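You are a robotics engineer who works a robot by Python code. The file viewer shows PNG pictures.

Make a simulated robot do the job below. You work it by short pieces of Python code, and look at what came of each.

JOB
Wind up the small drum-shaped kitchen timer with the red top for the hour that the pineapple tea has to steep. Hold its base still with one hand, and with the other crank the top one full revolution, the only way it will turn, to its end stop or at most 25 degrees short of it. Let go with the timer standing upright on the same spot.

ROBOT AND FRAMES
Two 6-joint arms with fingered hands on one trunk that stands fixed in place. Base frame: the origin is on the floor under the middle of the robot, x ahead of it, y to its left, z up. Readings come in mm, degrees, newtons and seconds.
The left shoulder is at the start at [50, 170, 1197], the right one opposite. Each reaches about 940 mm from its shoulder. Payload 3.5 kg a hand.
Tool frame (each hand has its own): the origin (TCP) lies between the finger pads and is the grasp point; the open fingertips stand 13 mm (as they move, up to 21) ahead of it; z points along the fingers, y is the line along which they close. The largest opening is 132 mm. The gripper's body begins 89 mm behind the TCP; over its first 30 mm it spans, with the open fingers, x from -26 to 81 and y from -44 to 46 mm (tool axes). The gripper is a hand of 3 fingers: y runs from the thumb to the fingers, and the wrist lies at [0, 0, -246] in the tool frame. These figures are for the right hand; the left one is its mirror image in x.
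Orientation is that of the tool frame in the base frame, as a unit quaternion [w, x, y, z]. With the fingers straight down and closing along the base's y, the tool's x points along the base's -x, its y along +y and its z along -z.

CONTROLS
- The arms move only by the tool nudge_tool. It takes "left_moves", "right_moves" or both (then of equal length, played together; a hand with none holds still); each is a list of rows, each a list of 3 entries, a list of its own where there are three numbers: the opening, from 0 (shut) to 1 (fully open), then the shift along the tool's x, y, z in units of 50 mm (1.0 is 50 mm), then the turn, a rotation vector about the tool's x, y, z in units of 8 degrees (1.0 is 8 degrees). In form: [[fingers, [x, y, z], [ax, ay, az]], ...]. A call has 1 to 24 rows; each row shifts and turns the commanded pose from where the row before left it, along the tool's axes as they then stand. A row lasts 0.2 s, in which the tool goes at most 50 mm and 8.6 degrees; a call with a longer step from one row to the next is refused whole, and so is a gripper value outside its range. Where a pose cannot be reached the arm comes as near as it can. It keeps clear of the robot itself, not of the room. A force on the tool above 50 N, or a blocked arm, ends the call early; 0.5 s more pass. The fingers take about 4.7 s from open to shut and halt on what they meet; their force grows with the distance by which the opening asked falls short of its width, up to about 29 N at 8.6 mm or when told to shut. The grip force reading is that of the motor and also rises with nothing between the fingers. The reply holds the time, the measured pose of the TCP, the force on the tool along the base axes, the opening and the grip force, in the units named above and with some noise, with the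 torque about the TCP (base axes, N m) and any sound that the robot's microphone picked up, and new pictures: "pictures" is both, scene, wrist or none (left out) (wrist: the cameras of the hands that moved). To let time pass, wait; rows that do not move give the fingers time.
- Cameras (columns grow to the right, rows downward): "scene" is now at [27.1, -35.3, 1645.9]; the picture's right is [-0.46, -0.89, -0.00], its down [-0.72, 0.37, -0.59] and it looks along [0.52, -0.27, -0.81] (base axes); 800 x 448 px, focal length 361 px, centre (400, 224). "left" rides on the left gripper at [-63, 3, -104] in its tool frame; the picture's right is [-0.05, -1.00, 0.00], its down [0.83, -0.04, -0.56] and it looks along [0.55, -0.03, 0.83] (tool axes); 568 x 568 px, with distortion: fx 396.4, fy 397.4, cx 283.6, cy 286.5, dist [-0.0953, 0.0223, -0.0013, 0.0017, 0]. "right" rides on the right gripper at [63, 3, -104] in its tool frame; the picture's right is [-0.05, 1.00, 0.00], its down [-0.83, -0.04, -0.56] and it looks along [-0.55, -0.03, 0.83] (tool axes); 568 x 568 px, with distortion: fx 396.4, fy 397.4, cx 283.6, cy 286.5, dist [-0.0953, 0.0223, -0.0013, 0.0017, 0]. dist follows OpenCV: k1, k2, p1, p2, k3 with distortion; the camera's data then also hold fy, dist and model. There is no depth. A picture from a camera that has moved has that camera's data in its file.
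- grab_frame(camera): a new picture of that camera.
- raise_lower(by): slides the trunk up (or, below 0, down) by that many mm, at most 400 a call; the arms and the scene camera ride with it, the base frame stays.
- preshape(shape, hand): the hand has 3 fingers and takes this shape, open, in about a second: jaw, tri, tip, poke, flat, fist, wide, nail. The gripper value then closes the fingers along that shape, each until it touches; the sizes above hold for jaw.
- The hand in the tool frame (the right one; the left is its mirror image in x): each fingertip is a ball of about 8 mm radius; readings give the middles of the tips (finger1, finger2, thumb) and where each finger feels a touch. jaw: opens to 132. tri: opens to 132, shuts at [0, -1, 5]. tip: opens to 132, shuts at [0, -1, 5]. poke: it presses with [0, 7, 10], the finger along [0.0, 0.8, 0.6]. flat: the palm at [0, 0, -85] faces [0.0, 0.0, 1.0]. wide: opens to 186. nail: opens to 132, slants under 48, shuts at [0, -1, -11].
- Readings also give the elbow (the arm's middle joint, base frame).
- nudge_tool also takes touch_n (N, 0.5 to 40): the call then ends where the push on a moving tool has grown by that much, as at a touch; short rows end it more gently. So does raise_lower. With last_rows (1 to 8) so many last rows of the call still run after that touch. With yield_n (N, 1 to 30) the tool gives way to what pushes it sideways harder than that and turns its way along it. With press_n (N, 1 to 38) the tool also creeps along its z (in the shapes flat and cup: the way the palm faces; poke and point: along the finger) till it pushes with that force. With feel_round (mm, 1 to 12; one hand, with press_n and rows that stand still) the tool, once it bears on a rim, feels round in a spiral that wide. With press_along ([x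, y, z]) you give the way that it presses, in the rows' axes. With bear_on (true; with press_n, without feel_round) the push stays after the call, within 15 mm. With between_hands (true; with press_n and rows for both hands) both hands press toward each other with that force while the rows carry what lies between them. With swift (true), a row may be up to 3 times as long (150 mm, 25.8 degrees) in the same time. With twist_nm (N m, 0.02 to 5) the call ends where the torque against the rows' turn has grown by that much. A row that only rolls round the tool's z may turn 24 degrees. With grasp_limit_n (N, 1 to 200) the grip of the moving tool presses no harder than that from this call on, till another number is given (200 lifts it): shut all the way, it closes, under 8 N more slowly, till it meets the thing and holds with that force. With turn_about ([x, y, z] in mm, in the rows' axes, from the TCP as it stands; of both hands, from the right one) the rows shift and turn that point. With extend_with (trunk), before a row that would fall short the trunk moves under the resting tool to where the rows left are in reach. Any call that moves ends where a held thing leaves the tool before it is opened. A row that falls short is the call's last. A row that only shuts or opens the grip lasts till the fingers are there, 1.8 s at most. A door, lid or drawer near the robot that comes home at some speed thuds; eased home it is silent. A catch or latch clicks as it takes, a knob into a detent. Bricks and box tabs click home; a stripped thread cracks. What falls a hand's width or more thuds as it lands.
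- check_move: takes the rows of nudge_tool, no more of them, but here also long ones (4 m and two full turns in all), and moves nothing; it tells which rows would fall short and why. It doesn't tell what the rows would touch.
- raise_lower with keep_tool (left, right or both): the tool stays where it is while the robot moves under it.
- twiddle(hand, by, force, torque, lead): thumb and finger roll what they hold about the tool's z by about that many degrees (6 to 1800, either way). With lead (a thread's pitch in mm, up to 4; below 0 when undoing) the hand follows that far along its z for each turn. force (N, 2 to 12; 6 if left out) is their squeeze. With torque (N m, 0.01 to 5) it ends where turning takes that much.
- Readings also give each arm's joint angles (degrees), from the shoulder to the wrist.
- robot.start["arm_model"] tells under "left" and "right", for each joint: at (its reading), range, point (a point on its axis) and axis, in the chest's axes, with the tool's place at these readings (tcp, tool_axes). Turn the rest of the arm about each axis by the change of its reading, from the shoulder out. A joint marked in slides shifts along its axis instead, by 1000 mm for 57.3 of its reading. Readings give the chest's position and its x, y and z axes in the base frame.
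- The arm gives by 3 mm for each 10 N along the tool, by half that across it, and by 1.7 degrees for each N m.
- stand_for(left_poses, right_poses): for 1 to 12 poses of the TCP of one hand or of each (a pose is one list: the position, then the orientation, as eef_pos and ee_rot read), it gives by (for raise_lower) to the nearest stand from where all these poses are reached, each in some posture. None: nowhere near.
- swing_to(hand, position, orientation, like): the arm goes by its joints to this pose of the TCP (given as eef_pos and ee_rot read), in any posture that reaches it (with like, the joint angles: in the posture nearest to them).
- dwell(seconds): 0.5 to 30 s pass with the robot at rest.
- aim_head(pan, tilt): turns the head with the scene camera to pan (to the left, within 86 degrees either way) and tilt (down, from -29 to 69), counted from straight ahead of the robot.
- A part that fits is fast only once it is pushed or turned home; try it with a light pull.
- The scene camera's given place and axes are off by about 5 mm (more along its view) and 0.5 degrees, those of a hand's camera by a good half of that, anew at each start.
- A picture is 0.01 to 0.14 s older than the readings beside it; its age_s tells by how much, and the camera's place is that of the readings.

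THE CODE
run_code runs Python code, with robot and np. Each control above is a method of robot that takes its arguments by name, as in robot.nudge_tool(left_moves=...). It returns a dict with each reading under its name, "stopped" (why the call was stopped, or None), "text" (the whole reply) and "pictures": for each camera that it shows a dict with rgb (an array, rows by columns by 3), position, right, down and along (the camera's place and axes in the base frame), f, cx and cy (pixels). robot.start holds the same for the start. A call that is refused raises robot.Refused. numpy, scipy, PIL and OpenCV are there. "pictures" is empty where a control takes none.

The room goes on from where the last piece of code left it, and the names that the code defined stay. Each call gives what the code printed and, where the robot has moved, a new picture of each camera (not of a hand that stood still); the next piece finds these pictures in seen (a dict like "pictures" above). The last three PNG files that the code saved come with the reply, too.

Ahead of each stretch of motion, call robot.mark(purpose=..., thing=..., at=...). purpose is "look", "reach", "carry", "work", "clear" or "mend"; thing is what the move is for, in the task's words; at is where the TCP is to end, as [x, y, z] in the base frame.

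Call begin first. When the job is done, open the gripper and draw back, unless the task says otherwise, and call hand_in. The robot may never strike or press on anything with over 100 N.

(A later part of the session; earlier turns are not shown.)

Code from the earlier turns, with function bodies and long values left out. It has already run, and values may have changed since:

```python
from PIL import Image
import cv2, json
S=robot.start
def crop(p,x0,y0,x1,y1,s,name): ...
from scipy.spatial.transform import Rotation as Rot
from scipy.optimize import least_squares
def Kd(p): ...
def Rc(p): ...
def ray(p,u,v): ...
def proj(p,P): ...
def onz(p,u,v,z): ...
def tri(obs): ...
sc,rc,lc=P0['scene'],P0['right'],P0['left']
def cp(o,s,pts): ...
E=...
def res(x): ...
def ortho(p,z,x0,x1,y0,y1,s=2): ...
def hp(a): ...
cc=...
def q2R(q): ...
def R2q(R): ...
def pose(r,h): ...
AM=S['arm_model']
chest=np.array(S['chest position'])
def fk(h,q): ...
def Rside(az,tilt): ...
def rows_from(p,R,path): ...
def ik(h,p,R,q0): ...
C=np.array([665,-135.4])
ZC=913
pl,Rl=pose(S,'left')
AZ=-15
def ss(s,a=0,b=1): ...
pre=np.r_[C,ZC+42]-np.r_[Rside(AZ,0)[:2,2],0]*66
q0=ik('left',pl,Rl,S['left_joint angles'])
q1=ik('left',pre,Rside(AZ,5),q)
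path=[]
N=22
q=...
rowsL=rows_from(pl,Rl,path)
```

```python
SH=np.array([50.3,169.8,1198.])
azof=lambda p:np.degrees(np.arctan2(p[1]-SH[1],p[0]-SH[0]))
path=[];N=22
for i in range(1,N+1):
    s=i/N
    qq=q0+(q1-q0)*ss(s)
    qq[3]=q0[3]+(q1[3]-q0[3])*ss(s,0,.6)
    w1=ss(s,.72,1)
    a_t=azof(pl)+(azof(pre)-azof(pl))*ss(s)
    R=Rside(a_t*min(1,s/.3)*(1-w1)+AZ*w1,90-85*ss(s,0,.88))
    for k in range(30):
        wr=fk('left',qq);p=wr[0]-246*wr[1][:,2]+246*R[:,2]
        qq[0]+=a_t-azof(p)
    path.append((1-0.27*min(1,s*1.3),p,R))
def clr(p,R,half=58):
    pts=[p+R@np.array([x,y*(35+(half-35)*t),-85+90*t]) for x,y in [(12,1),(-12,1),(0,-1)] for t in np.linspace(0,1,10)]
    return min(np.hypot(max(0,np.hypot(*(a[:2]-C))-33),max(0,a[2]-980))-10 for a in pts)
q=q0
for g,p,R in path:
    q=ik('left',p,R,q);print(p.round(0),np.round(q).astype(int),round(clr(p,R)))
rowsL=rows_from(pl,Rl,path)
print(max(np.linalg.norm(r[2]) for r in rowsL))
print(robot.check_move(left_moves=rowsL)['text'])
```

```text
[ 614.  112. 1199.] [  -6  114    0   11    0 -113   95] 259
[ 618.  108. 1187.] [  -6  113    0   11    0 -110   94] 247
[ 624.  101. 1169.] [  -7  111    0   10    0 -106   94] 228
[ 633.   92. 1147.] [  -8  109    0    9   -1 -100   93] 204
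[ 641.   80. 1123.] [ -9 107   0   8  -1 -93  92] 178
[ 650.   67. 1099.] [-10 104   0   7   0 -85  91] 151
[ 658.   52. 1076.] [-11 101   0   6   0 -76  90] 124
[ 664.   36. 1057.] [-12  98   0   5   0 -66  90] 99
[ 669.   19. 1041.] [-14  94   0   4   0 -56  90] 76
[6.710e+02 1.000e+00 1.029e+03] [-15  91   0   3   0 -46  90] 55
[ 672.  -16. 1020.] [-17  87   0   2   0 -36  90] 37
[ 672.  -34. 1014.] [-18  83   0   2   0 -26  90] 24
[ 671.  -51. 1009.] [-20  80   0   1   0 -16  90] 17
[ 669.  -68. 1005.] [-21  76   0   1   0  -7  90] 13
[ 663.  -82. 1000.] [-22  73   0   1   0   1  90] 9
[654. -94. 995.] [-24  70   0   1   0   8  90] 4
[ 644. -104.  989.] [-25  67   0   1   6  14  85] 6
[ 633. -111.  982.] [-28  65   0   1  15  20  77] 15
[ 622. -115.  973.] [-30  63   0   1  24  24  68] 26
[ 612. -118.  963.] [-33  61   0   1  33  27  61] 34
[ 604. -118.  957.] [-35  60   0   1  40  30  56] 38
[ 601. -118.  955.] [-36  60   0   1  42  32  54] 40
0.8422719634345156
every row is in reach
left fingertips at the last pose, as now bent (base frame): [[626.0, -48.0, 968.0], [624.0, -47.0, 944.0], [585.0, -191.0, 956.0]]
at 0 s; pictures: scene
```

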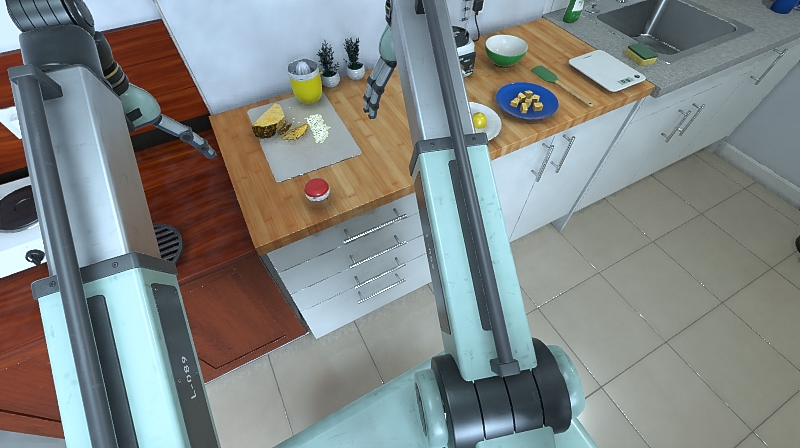

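```python
path=[];N=22
for i in range(1,N+1):
    s=i/N
    qq=q0+(q1-q0)*ss(s**1.22)
    qq[3]=q0[3]+(q1[3]-q0[3])*ss(s,0,.62)
    w1=ss(s,.74,1)
    a_t=azof(pl)+(azof(pre)-azof(pl))*ss(s,0,.96)
    R=Rside(a_t*min(1,s/.3)*(1-w1)+AZ*w1,90-85*ss(s,0,.88))
    for k in range(30):
        wr=fk('left',qq);p=wr[0]-246*wr[1][:,2]+246*R[:,2]
        qq[0]+=a_t-azof(p)
    path.append((1-0.27*min(1,s*1.3),p,R))
q=q0
for g,p,R in path:
    q=ik('left',p,R,q);print(p.round(0),np.round(q).astype(int),round(clr(p,R)))
rowsL=rows_from(pl,Rl,path)
t=robot.check_move(left_moves=rowsL)['text'];print(t)
if min(clr(p,R) for g,p,R in path)>20 and t.startswith('every row'):
    robot.mark(purpose='reach',thing="kitchen timer's base",at=pre.tolist())
    r=robot.nudge_tool(left_moves=rowsL);print(r['text'])
```

```text
[ 613.  112. 1202.] [  -6  114    0   11    0 -113   95] 261
[ 615.  108. 1195.] [  -6  114    0   11    0 -111   94] 254
[ 620.  101. 1185.] [  -7  113    0   10    0 -107   94] 241
[ 626.   91. 1170.] [  -8  112    0    9   -1 -102   93] 223
[ 634.   79. 1154.] [ -9 110   0   8  -1 -96  92] 202
[ 643.   65. 1136.] [-10 108   0   7   0 -89  91] 179
[ 652.   49. 1119.] [-11 106   0   6   0 -80  90] 155
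[ 660.   32. 1103.] [-13 103   0   5   0 -71  90] 132
[ 667.   13. 1088.] [-14 100   0   4   0 -62  90] 110
[ 671.   -6. 1076.] [-16  96   0   3   0 -52  90] 91
[ 674.  -25. 1066.] [-17  93   0   2   0 -42  90] 75
[ 674.  -44. 1057.] [-19  89   0   2   0 -31  90] 64
[ 673.  -62. 1049.] [-20  85   0   2   0 -21  90] 57
[ 672.  -79. 1040.] [-22  81   0   1   0 -12  90] 48
[ 667.  -94. 1030.] [-23  77   0   1   0  -3  90] 39
[ 658. -106. 1020.] [-24  73   0   1   0   5  90] 29
[ 647. -114. 1008.] [-26  70   0   1   3  12  87] 22
[ 636. -120.  995.] [-28  67   0   1  13  18  78] 23
[ 624. -122.  981.] [-30  64   0   1  24  23  69] 25
[ 612. -122.  967.] [-33  62   0   1  33  27  61] 29
[ 604. -120.  958.] [-35  61   0   1  40  30  56] 37
[ 601. -118.  955.] [-36  60   0   1  42  32  54] 40
every row is in reach
left fingertips at the last pose, as now bent (base frame): [[626.0, -47.0, 968.0], [624.0, -47.0, 944.0], [585.0, -191.0, 956.0]]
t: 5.2
left_eef_pos: [601.3, -118.8, 955.7]
left_ee_rot: [0.671, 0.097, 0.73, -0.09]
left_contact_force: [0.8, -0.3, 0.1]
left_ft_torque: [0.0, -0.01, -0.01]
left_opening: 95.4
left_gripper_force: 0.2
left_shape: jaw
left_fingertips: [[-12.0, 56.2, 5.1], [12.3, 56.0, 5.2], [0.1, -57.3, 4.2]]
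left_joint angles: [-35.5, 60.2, 0.0, 1.4, 41.6, 31.6, 54.8]
left_elbow: [294.3, -0.3, 1026.3]
right_eef_pos: [578.5, -338.1, 1208.7]
right_ee_rot: [0.0, 0.0, 1.0, 0.0]
right_contact_force: [-1.3, -0.4, 0.4]
right_ft_torque: [0.04, 0.0, 0.0]
right_opening: 132.0
right_gripper_force: 0.0
right_shape: jaw
right_fingertips: [[12.3, 73.8, 5.2], [-11.8, 73.7, 4.7], [-0.3, -74.8, 4.6]]
right_joint angles: [17.5, 114.9, 0.0, 11.0, 0.0, -114.9, -107.5]
right_elbow: [491.3, -309.1, 1413.0]
left joints allow a turn about the tool's z of: [220.0, -120.0]
trunk travel left (down, up): [-682.0, 28.0]
chest position: [0.2, -0.8, 1197.5]
chest axes: [[1.0, 0.0, 0.0], [0.0, 1.0, 0.0005], [0.0, -0.0005, 1.0]]
head pan, tilt: [-27.6, 53.9]
at 5 s; pictures: scene, left
```

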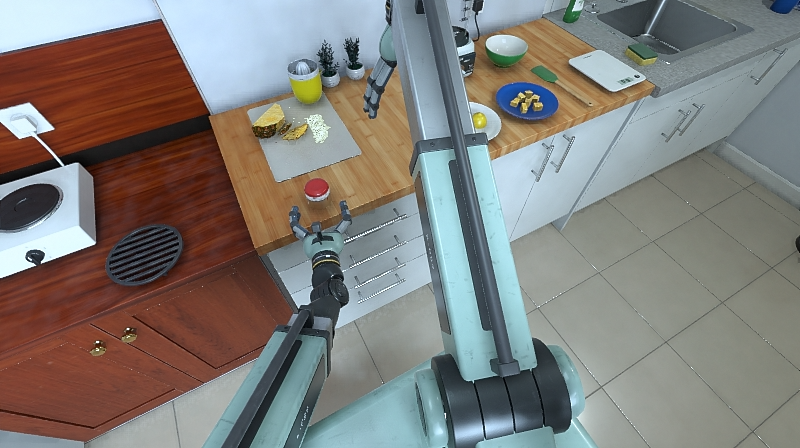

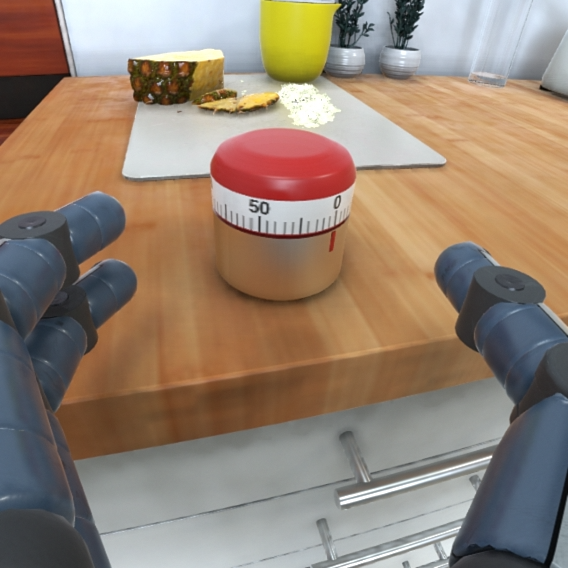

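```python
l1=seen['left'];rL1=r
r1=robot.grab_frame(camera='right')['pictures']['right']
print({a:b for a,b in l1.items() if a!='rgb'})
crop(l1,190,115,380,315,5,'a.png')
crop(r1,380,0,568,250,4,'b.png')
crop(seen['scene'],270,165,370,275,8,'c.png')
```

```text
{'position': array([ 506.3,  -90.2, 1026.8]), 'right': array([-0.2565, -0.9652,  0.0529]), 'down': array([-0.6123,  0.1199, -0.7815]), 'along': array([ 0.7479, -0.2328, -0.6217]), 'f': 396.4, 'cx': 283.6, 'cy': 286.5, 'fy': 397.4, 'dist': array([-0.0953,  0.0223, -0.0013,  0.0017,  0.    ]), 'model': 'radial', 'age_s': 0.127}
at 5 s; pictures: a.png, b.png, c.png
```

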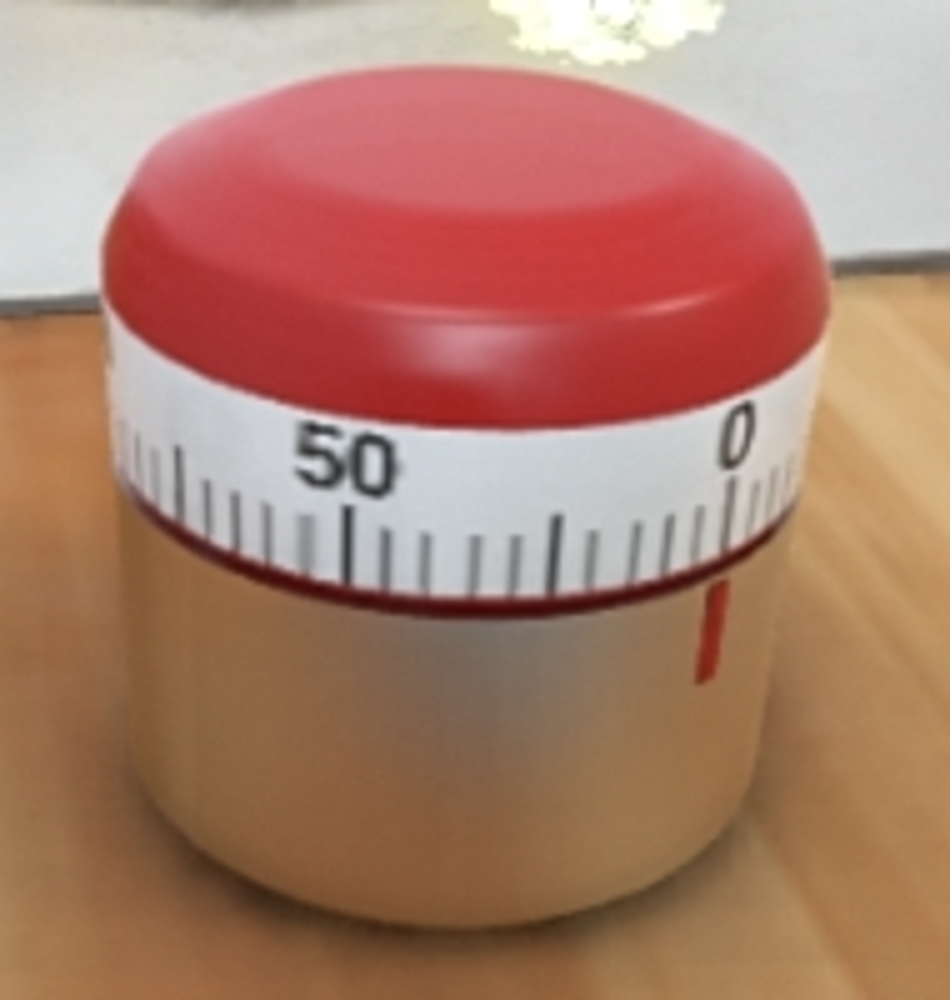

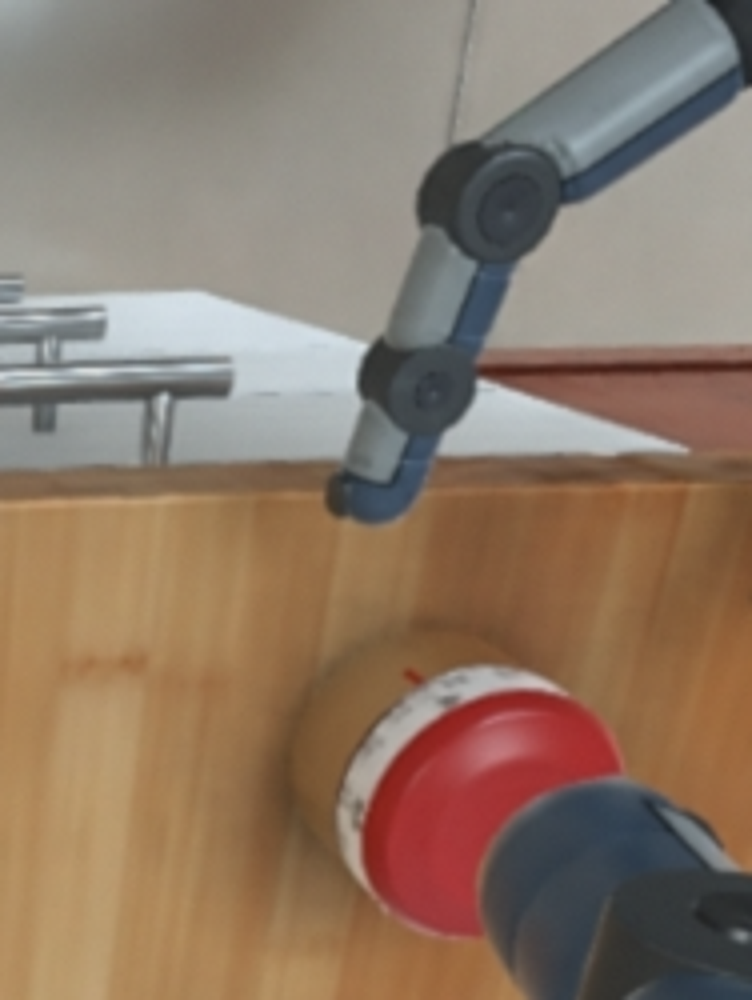

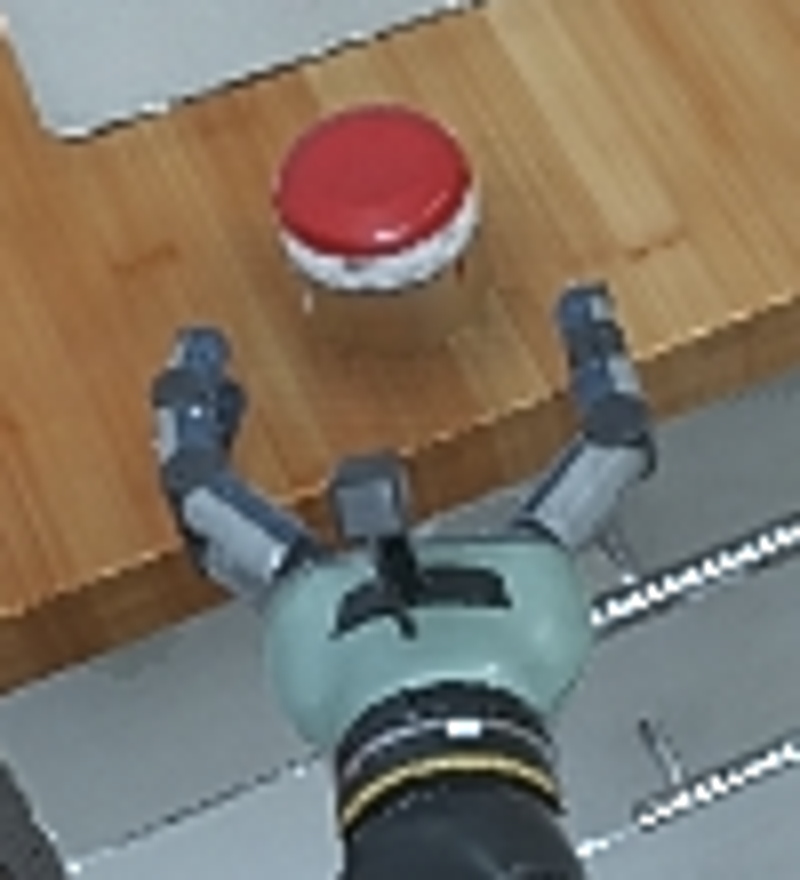

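```python
o=(190,115)
E2=[(l1,0,cp(o,5,[(150,795),(200,855),(290,903),(380,925),(460,930),(560,917),(660,878),(730,815)])),
(l1,1,cp(o,5,[(135,487),(180,525),(260,565),(350,588),(450,598),(550,594),(650,573),(730,545),(780,510)])),
(l1,2,cp(o,5,[(125,322),(180,365),(260,400),(350,420),(450,430),(550,430),(650,415),(730,390),(800,350)]))]
sil=cp(o,5,[(103,300),(112,460),(124,640),(829,320),(803,480),(772,680)])
def res(x):
    out=[]
    for p,k,pts in E+E2:
        w=0.1 if p is sc else (1 if p is l1 else .5)
        for u,v in pts:
            q=onz(p,u,v,x[2+k]); out.append((np.hypot(q[0]-x[0],q[1]-x[1])-x[5+min(k,1)])*w)
    for u,v in sil:
        d=ray(l1,u,v)[:2];d/=np.linalg.norm(d);e=x[:2]-l1['position'][:2]
        out.append(2*(abs(d[0]*e[1]-d[1]*e[0])-x[6]))
    return out
f=least_squares(res,[665,-133,913,949,965,32,32]);print(f.x.round(1),np.round(f.fun,1))
X=f.x
def oncyl(p,u,v,c,R):
    d=ray(p,u,v);e=p['position'][:2]-c;a=d[:2]@d[:2];b=e@d[:2];t=(-b-np.sqrt(b*b-a*(e@e-R*R)))/a
    P=p['position']+t*d;return round(np.degrees(np.arctan2(P[1]-c[1],P[0]-c[0]))%360,1),round(P[2],1)
for n,pt in dict(seam=(460,618),ptr=(717,585),ptrb=(705,680),zero=(728,540),fifty=(349,580),t55=(553,590),t45=(182,520)).items(): print(n,oncyl(l1,*cp(o,5,[pt])[0],X[:2],X[6]))
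for nm,pts in dict(sh=[(128,190),(200,262),(330,303),(470,316),(620,310),(720,282),(800,205)],top=[(255,130),(330,190),(480,215),(620,203),(690,140),(470,66)]).items():
    g=least_squares(lambda y:[np.hypot(*(onz(l1,u,v,y[0])[:2]-X[:2]))-y[1] for u,v in cp(o,5,pts)],[975,25]);print(nm,g.x.round(1),g.fun.round(1))
for z in (909,911,913,915,917):
    print(z,[onz(l1,u,v,z).round(1).tolist() for u,v in [(80,402),(280,369),(450,338)]],onz(lc,567,138,z).round(1),onz(rc,480,123,z).round(1))
for z in range(905,921):
    a=[hp(ortho(p,z,640,770,-290,-200)) for p in (l1,rc)]
    b=[hp(ortho(p,z,606,680,-95,-70)) for p in (l1,lc)]
    print(z,cc(*a),cc(*b))
Image.fromarray(np.vstack([ortho(p,913,580,800,-330,70) for p in (l1,rc,lc)])).save('a.png')
```

```text
[ 664.7 -135.5  912.2  946.7  961.1   30.5   31.1] [-0.8 -0.5 -0.   0.2  0.4  0.7 -0.9 -0.5 -0.3  0.2  0.5  0.5  0.3 -1.1
 -1.1 -1.1 -1.1 -0.6 -0.2  0.2 -1.1 -0.1  0.4  0.4  1.  -1.  -0.7 -0.7
 -0.1 -0.2  0.2 -0.8 -0.7 -1.2 -0.9 -0.5 -1.2 -1.1  0.5  0.2 -0.  -0.3
 -0.6  0.3 -0.1 -0.3 -0.6 -0.6  0.   0.3  0.3  0.2  0.1 -0.2 -0.3  0.1
  0.2  0.2  0.6  0.5  0.2 -0.2 -0.8 -0.4 -0.   0.   0.4  0.8  0.7  0.5
  0.3 -0.4 -0.8 -0.6  0.   0.1 -0.1  0.5  0.7  1.3]
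seam (np.float64(165.9), np.float64(944.8))
ptr (np.float64(209.5), np.float64(943.7))
ptrb (np.float64(210.1), np.float64(934.2))
zero (np.float64(210.6), np.float64(947.7))
fifty (np.float64(149.5), np.float64(947.1))
t55 (np.float64(179.2), np.float64(947.2))
t45 (np.float64(119.0), np.float64(947.1))
sh [968.5  28.1] [ 0.5  0.7  0.6 -0.1 -0.3 -1.1 -0.3]
top [972.7  18.5] [-0.4  0.1  0.2 -0.  -0.2  0.3]
909 [[599.4, -47.9, 909.0], [599.7, -120.0, 909.0], [599.8, -195.7, 909.0]] [ 601.8 -173.   909. ] [ 601.2 -146.   909. ]
911 [[597.8, -48.6, 911.0], [598.1, -119.5, 911.0], [598.2, -193.9, 911.0]] [ 602.2 -171.5  911. ] [ 600.8 -146.9  911. ]
913 [[596.2, -49.4, 913.0], [596.5, -119.0, 913.0], [596.6, -192.1, 913.0]] [ 602.6 -170.1  913. ] [ 600.4 -147.9  913. ]
915 [[594.6, -50.1, 915.0], [594.9, -118.5, 915.0], [595.1, -190.3, 915.0]] [ 602.9 -168.6  915. ] [ 600.  -148.8  915. ]
917 [[593.1, -50.8, 917.0], [593.3, -118.0, 917.0], [593.5, -188.5, 917.0]] [ 603.3 -167.1  917. ] [ 599.5 -149.7  917. ]
905 -0.01 -0.2
906 -0.02 -0.13
907 -0.01 -0.03
908 0.02 0.09
909 0.06 0.24
910 0.13 0.41
911 0.25 0.57
912 0.35 0.7
913 0.36 0.78
914 0.29 0.78
915 0.18 0.73
916 -0.02 0.64
917 -0.2 0.55
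918 -0.26 0.47
919 -0.19 0.4
920 -0.07 0.35
at 5 s; pictures: a.png
```

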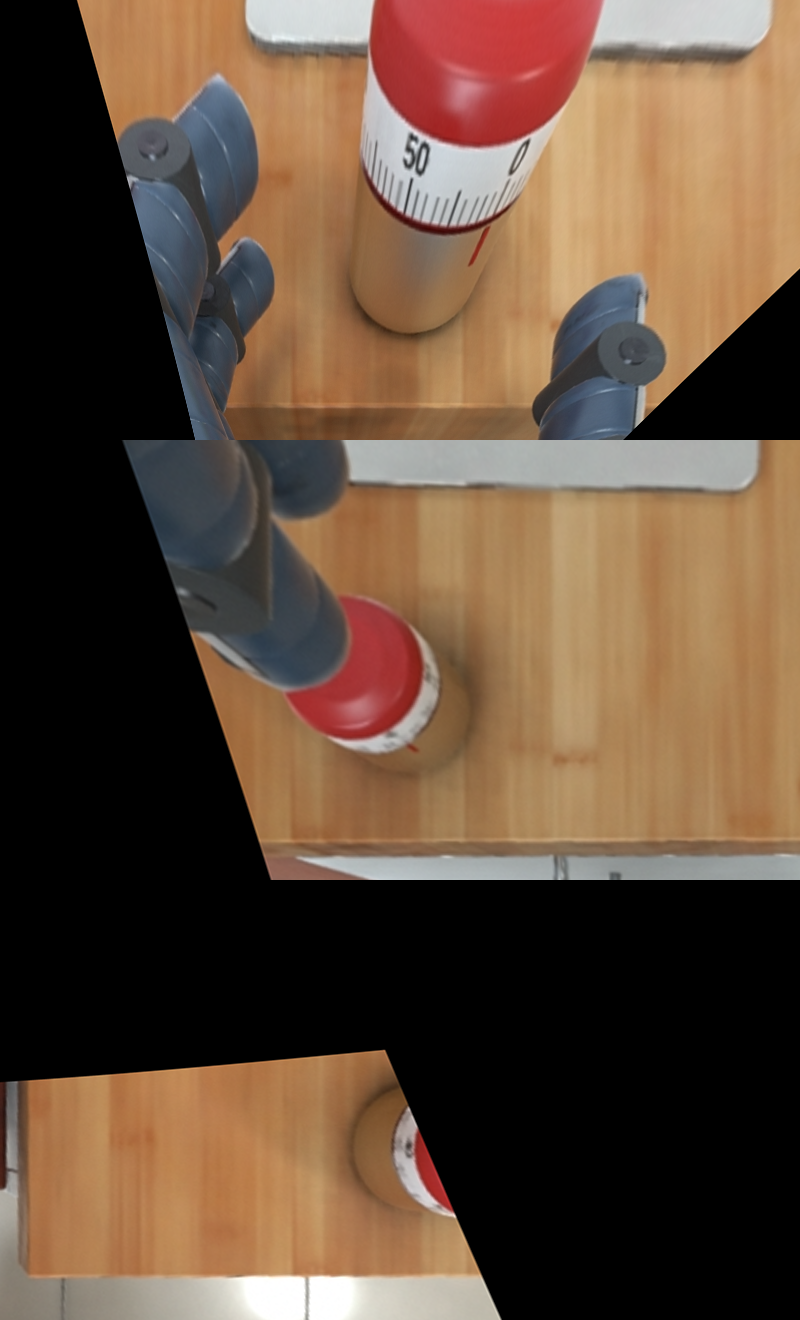

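```python
def overlay(p,balls,name,box=(0,0,568,568),s=2,rings=()):
    x0,y0,x1,y1=box
    im=np.array(Image.fromarray(p['rgb'][y0:y1,x0:x1]).resize(((x1-x0)*s,(y1-y0)*s),Image.BICUBIC))
    th=np.linspace(0,2*np.pi,60)
    def draw(P,col):
        for u,v in proj(p,P): cv2.circle(im,(int((u-x0+.5)*s),int((v-y0+.5)*s)),1,col,-1)
    for c,rad in balls:
        d=c-p['position'];d/=np.linalg.norm(d);a=np.cross(d,[0.1,0,1]);a/=np.linalg.norm(a);b=np.cross(d,a)
        draw(c+rad*(np.outer(np.cos(th),a)+np.outer(np.sin(th),b)),(0,255,0))
    for c,rad in rings: draw(np.array(c)+rad*np.c_[np.cos(th),np.sin(th),0*th],(0,255,255))
    Image.fromarray(im).save(name)
def tips(r,h):
    p,R=pose(r,h);return [p+R@np.array(t) for t in r[h+'_fingertips']]
overlay(l1,[(t,8) for t in tips(rL1,'left')],'a.png',(0,170,170,390),5)
overlay(l1,[(t,8) for t in tips(rL1,'left')],'b.png',(410,220,568,400),5)
print(np.round(tips(rL1,'left'),1))
```

```text
[[ 621.9  -66.1  967.2]
 [ 620.   -65.9  942.9]
 [ 590.3 -175.2  955.3]]
at 5 s; pictures: a.png, b.png
```

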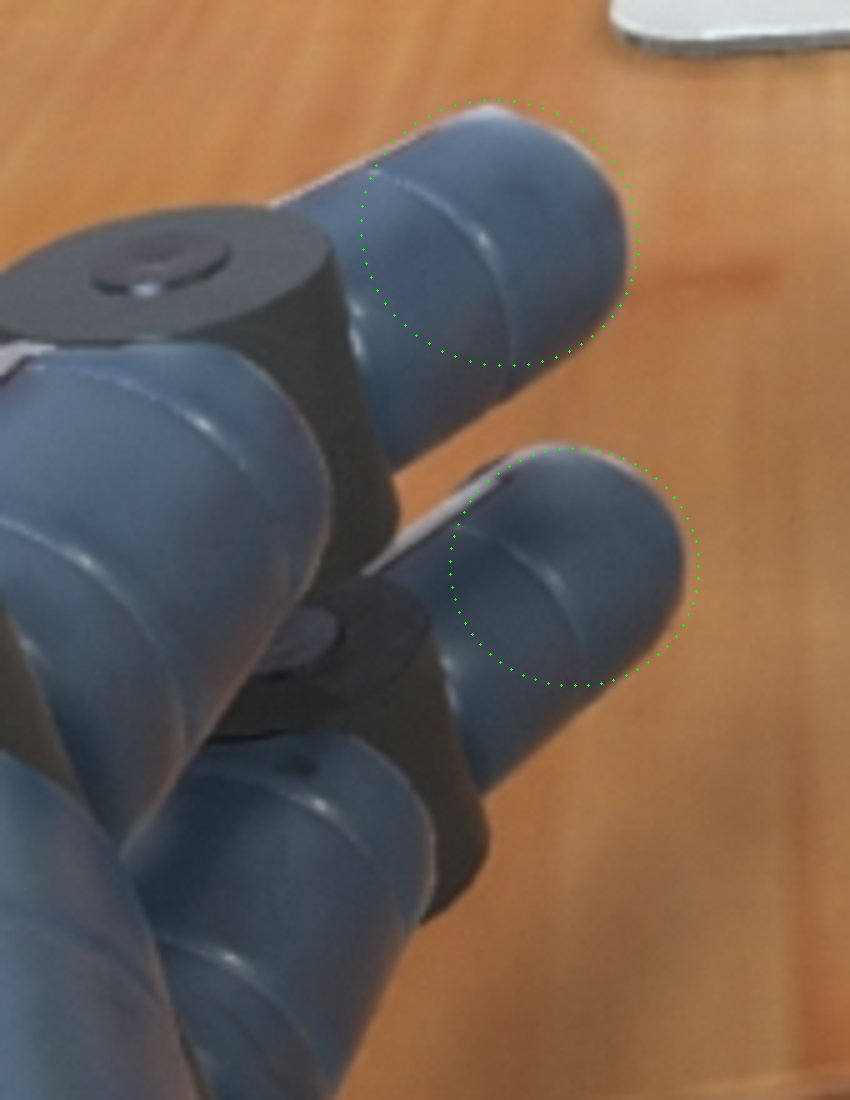

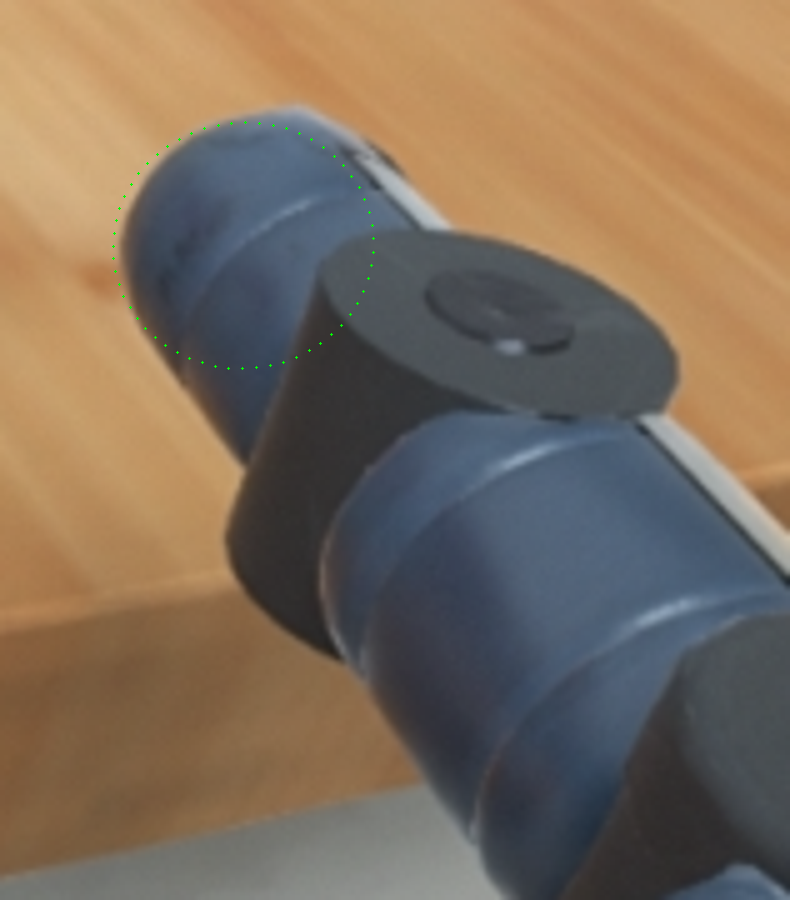

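```python
C=X[:2].copy()
def Rdown(az):
    a=np.radians(az);y=np.array([np.cos(a),np.sin(a),0]);z=np.array([0,0,-1.]);return np.c_[np.cross(y,z),y,z]
def slerp(R0,R1,e): return R0@Rot.from_rotvec(e*Rot.from_matrix(R0.T@R1).as_rotvec()).as_matrix()
pl,Rl=pose(r,'left');pr,Rr=pose(r,'right')
RL=Rside(AZ,5);U=Rside(AZ,0)[:,2]
gl=np.r_[C,938]-4.5*U;gr=np.r_[C,1010]
N=14;PL=[];PR=[]
for i in range(1,N+1):
    s=i/N;e=ss(s)
    PL.append((0.73-0.11*s,pl+(gl-pl)*e,slerp(Rl,RL,e)))
    p=pr+(gr-pr)*np.array([ss(s,0,.88),ss(s,0,.88),e])
    PR.append((1-0.37*s,p,slerp(Rr,Rdown(40),e)))
a,b=rows_from(pl,Rl,PL),rows_from(pr,Rr,PR)
t=robot.check_move(left_moves=a,right_moves=b)['text'];print(t)
if t.startswith('every row'):
    robot.mark(purpose='reach',thing="kitchen timer: left hand to its base, right hand over its red top",at=gl.tolist())
    r=robot.nudge_tool(left_moves=a,right_moves=b);print(r['text'])
```

```text
every row is in reach
left fingertips at the last pose, as now bent (base frame): [[680.0, -80.0, 950.0], [678.0, -80.0, 926.0], [649.0, -189.0, 938.0]]
right fingertips at the last pose, as now bent (base frame): [[714.0, -77.0, 1005.0], [729.0, -96.0, 1005.0], [607.0, -182.0, 1006.0]]
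t: 9.3
left_eef_pos: [661.1, -134.1, 939.1]
left_ee_rot: [0.669, 0.095, 0.732, -0.086]
left_contact_force: [-0.6, -1.1, 0.6]
left_ft_torque: [0.0, -0.01, 0.0]
left_opening: 81.1
left_gripper_force: 0.0
left_shape: jaw
left_fingertips: [[-12.2, 48.4, 4.7], [11.6, 48.8, 5.9], [0.5, -50.8, 3.7]]
left_joint angles: [-32.8, 62.1, 0.0, 4.7, 40.2, 28.5, 55.0]
left_elbow: [348.1, -28.6, 1011.9]
right_eef_pos: [664.4, -136.1, 1011.8]
right_ee_rot: [-0.002, 0.423, 0.906, 0.0]
right_contact_force: [0.7, 0.1, 0.5]
right_ft_torque: [-0.01, 0.03, -0.02]
right_opening: 82.6
right_gripper_force: 0.0
right_shape: jaw
right_fingertips: [[11.8, 48.2, 6.0], [-12.4, 49.4, 5.6], [-0.5, -50.4, 4.5]]
right_joint angles: [-3.3, 95.6, 0.0, 11.4, 0.0, -95.8, -36.7]
right_elbow: [563.4, -137.4, 1245.1]
left joints allow a turn about the tool's z of: [230.0, -110.0]
right joints allow a turn about the tool's z of: [200.0, -130.0]
trunk travel left (down, up): [-682.0, 28.0]
chest position: [0.4, -0.5, 1197.5]
chest axes: [[1.0, 0.0, -0.0002], [0.0, 1.0, 0.0002], [0.0002, -0.0002, 1.0]]
head pan, tilt: [-27.6, 53.9]
at 9 s; pictures: scene, right, left
```

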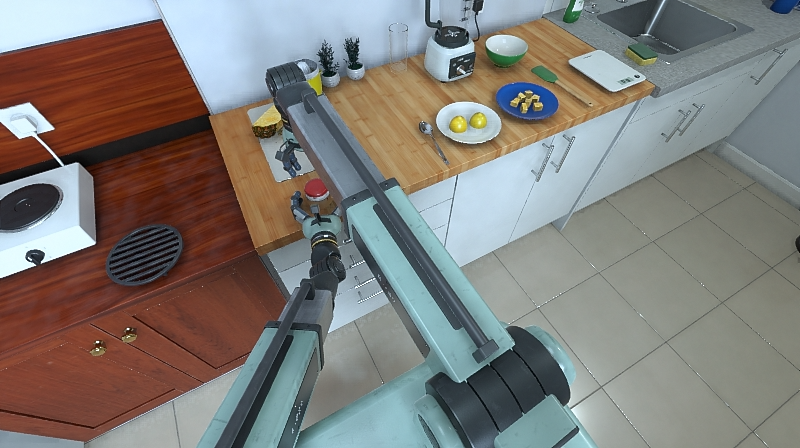

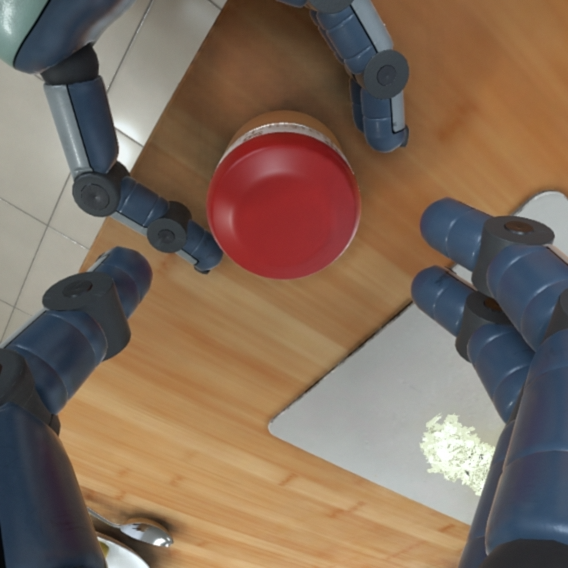

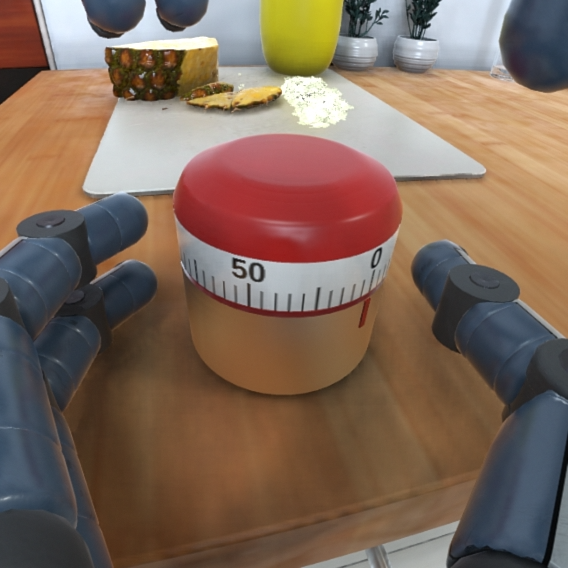

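```python
l2,r2=seen['left'],seen['right'];rr2=r
rings=[((*C,z),R_) for z,R_ in [(912.2,30.5),(946.7,31.1),(961.1,31.1),(968.5,28.1),(972.7,18.5)]]
B=[(t,8) for t in tips(r,'left')+tips(r,'right')]
overlay(l2,B,'a.png',(130,110,440,410),4,rings)
overlay(r2,B,'b.png',(130,40,440,300),4,rings)
print(np.round([b[0] for b in B],1))
```

```text
[[ 679.   -88.8  950.9]
 [ 678.2  -88.1  927.1]
 [ 651.7 -184.2  938.2]
 [ 693.8  -96.1 1005.8]
 [ 710.2 -113.9 1006.1]
 [ 626.1 -168.8 1007.4]]
at 9 s; pictures: a.png, b.png
```

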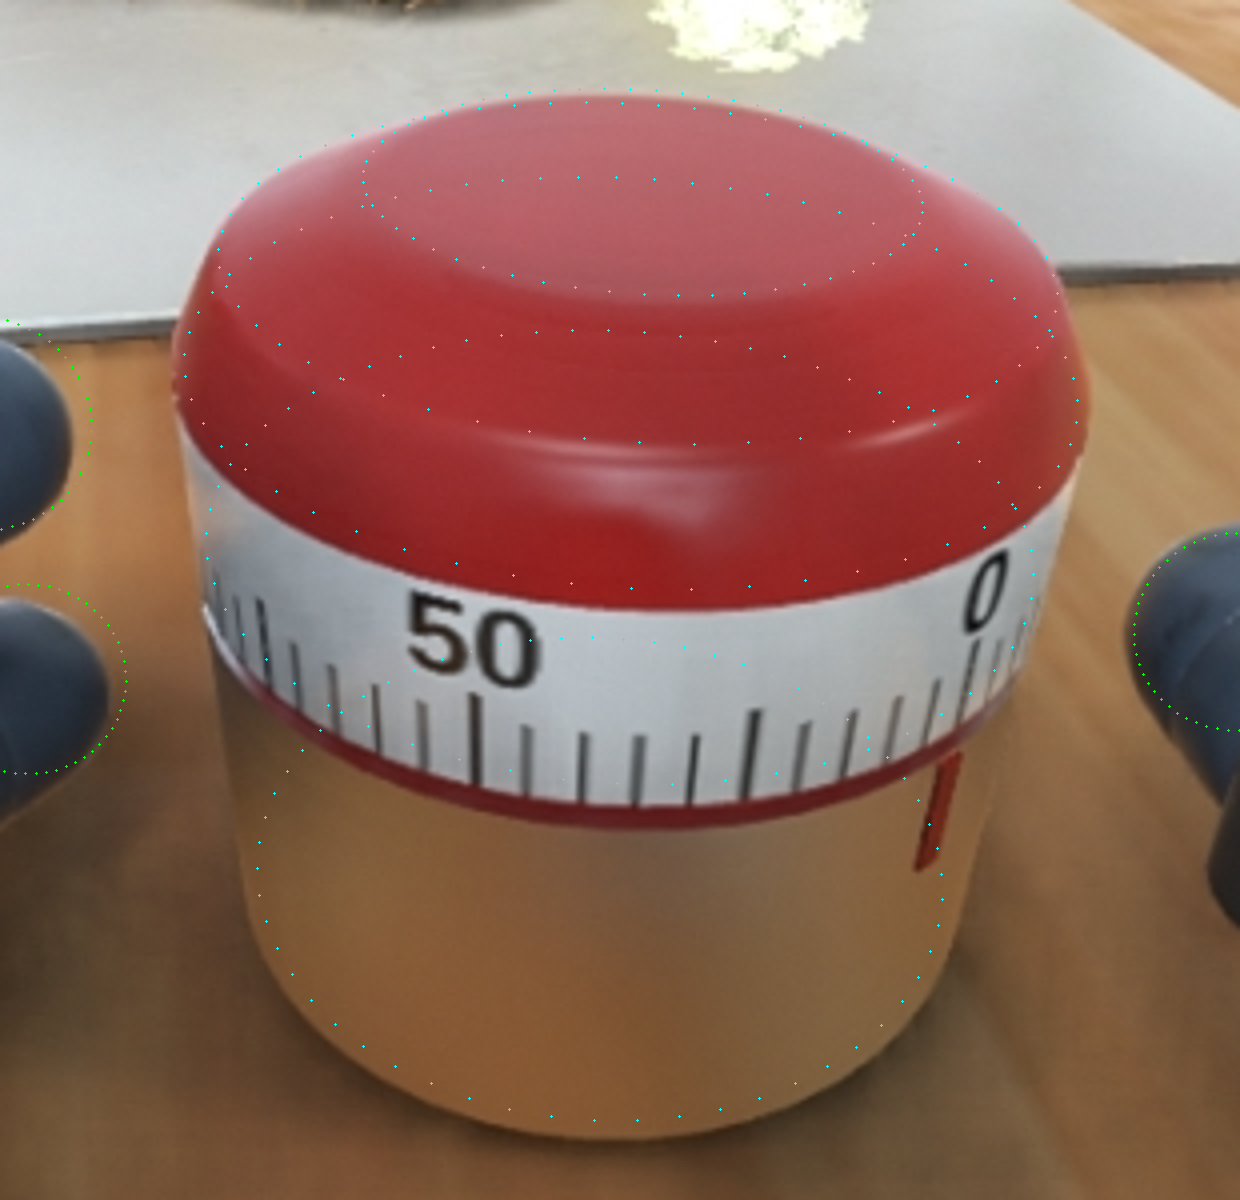

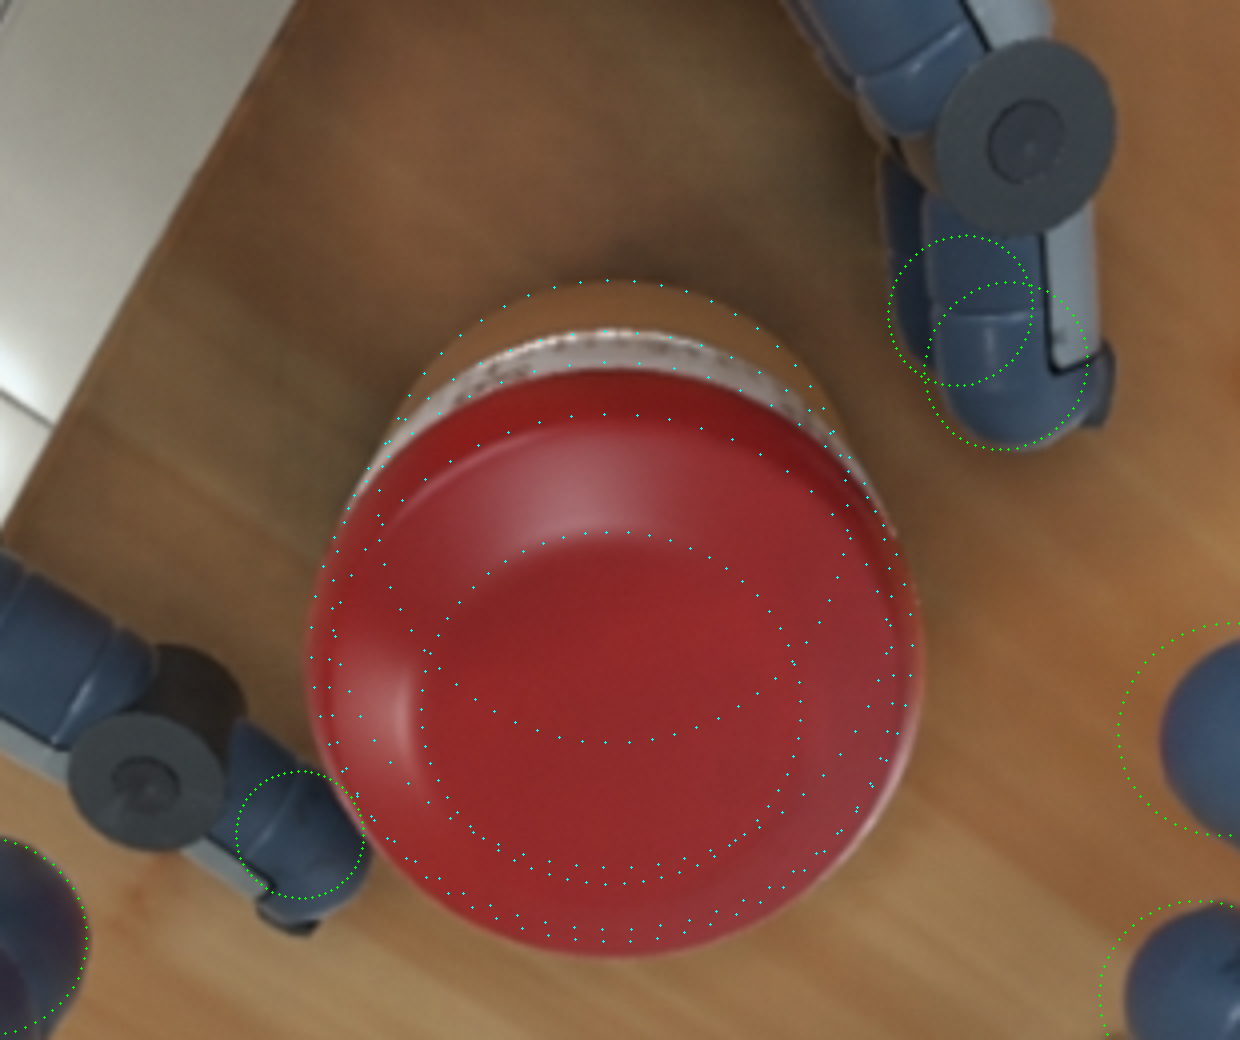

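```python
def show(r,h=('left','right')):
    for l in r['text'].split('\n'):
        if any(k in l for k in ('elbow','chest','trunk travel','head pan','_shape')): continue
        if (l.startswith('left') and 'left' not in h) or (l.startswith('right') and 'right' not in h): continue
        print(l)
pl,Rl=pose(r,'left')
d=np.array([0,0.4,-10.]);N=10
PL=[(0.62-0.09*i/N,pl+d*i/N,Rl) for i in range(1,N+1)]
robot.mark(purpose='reach',thing="kitchen timer's base",at=(pl+d).tolist())
r=robot.nudge_tool(left_moves=rows_from(pl,Rl,PL),touch_n=3);show(r,('left',));print(np.round(tips(r,'left'),1))
```

```text
t: 11.7
left_eef_pos: [659.8, -132.5, 928.7]
left_ee_rot: [0.669, 0.095, 0.732, -0.085]
left_contact_force: [0.3, -0.3, 2.7]
left_ft_torque: [0.13, 0.01, 0.06]
left_opening: 69.9
left_gripper_force: 0.0
left_fingertips: [[-12.2, 42.8, 5.0], [12.4, 43.4, 5.1], [0.4, -43.2, 4.5]]
left_touch: [-, [17.7, 42.4, 5.8], -]
left_joint angles: [-32.8, 60.9, 0.0, 5.0, 38.9, 29.4, 56.4]
left joints allow a turn about the tool's z of: [230.0, -110.0]
[[ 676.5  -92.7  940.5]
 [ 674.6  -91.5  916. ]
 [ 653.2 -175.4  927.8]]
at 12 s; pictures: scene, left
```

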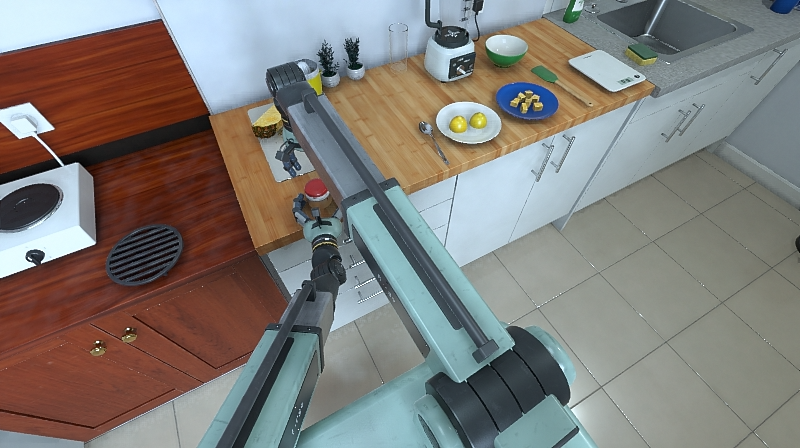

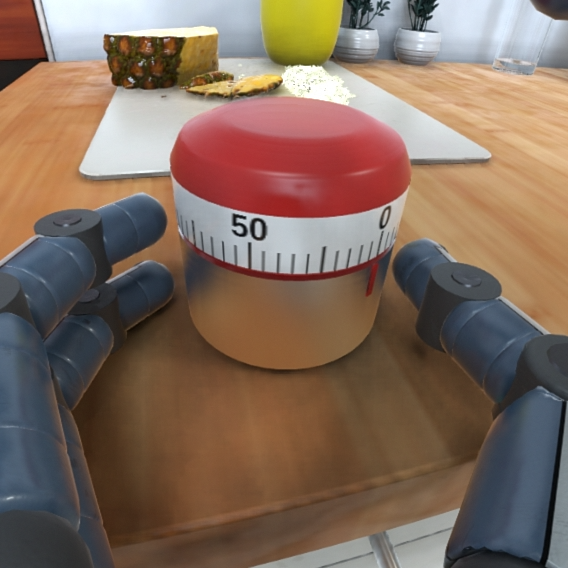

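```python
pl,Rl=pose(r,'left')
sh=Rl.T@(np.array([0,0,1.1])+0.8*U)+np.array([0,-1.2,0])
robot.mark(purpose='reach',thing="kitchen timer's base",at=(pl+Rl@sh).tolist())
Z=[0,0,0]
r=robot.nudge_tool(left_moves=[[0.53,(sh/50).tolist(),Z],[0,Z,Z],[0,Z,Z]],grasp_limit_n=15);show(r,('left',));print(np.round(tips(r,'left'),1))
```

```text
t: 13.4
left_eef_pos: [660.4, -134.5, 929.1]
left_ee_rot: [0.669, 0.096, 0.732, -0.086]
left_contact_force: [-0.4, -0.5, -0.3]
left_mean force: [-0.34, 0.45, 0.2]
left_ft_torque: [0.06, -0.04, 0.03]
left_opening: 56.2
left_gripper_force: 15.4
left_fingertips: [[-11.4, 34.6, 4.7], [12.6, 35.1, 4.8], [-0.3, -38.1, 3.9]]
left_touch: [[-12.4, 29.0, 5.3], [12.8, 29.7, 5.1], [-0.4, -31.9, 4.0]]
left_joint angles: [-32.9, 61.1, 0.0, 5.0, 39.2, 29.3, 56.1]
left joints allow a turn about the tool's z of: [230.0, -110.0]
[[ 674.8 -102.5  940.1]
 [ 672.9 -101.5  916.2]
 [ 654.4 -172.3  929. ]]
at 13 s; pictures: scene, left
```

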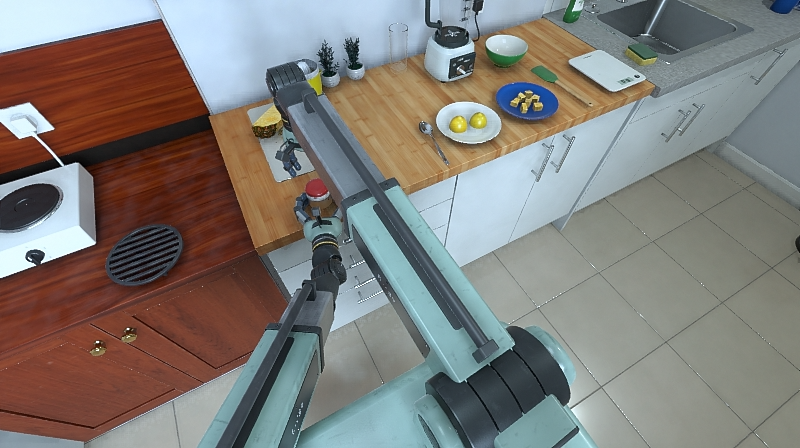

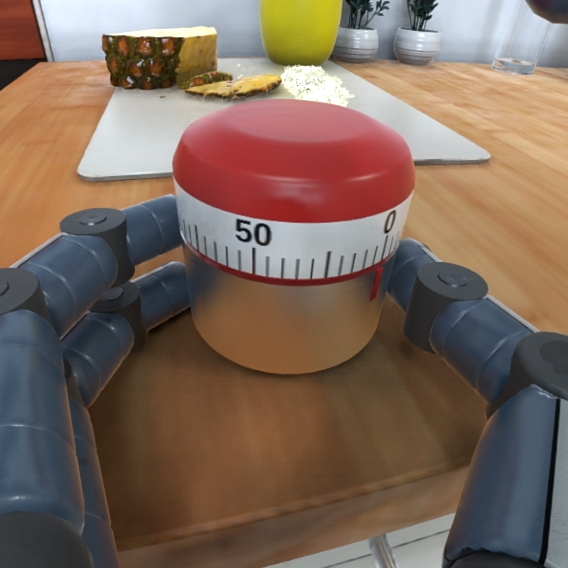

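```python
l3=seen['left']
g=robot.grab_frame(camera='right');r3=g['pictures']['right']
def redfit(p,z=961):
    im=p['rgb'].astype(int);m=((im[...,0]>2.0*im[...,1])&(im[...,0]>70)&(im[...,2]>0.8*im[...,1])).astype(np.uint8)
    cs,_=cv2.findContours(m,cv2.RETR_EXTERNAL,cv2.CHAIN_APPROX_NONE);c=cv2.convexHull(max(cs,key=cv2.contourArea))[:,0]
    P=np.array([onz(p,u,v,z)[:2] for u,v in c])
    f=least_squares(lambda x:np.hypot(*(P-x[:2]).T)-x[2],[665,-135,31],loss='soft_l1',f_scale=.3);return f.x.round(1),f.fun.std().round(2)
print(redfit(r2),redfit(r3),r2['position'],r3['position'],r['right_eef_pos'])
overlay(r3,[(t,8) for t in tips(r,'left')],'b.png',(130,20,440,300),3)
```

```text
(array([ 665.9, -136.9,   32. ]), np.float64(0.5)) (array([ 665.1, -138.5,   32.1]), np.float64(0.46)) [ 627.   -84.4 1115.6] [ 627.3  -84.8 1115.5] [664.7, -136.6, 1011.7]
at 13 s; pictures: b.png
```

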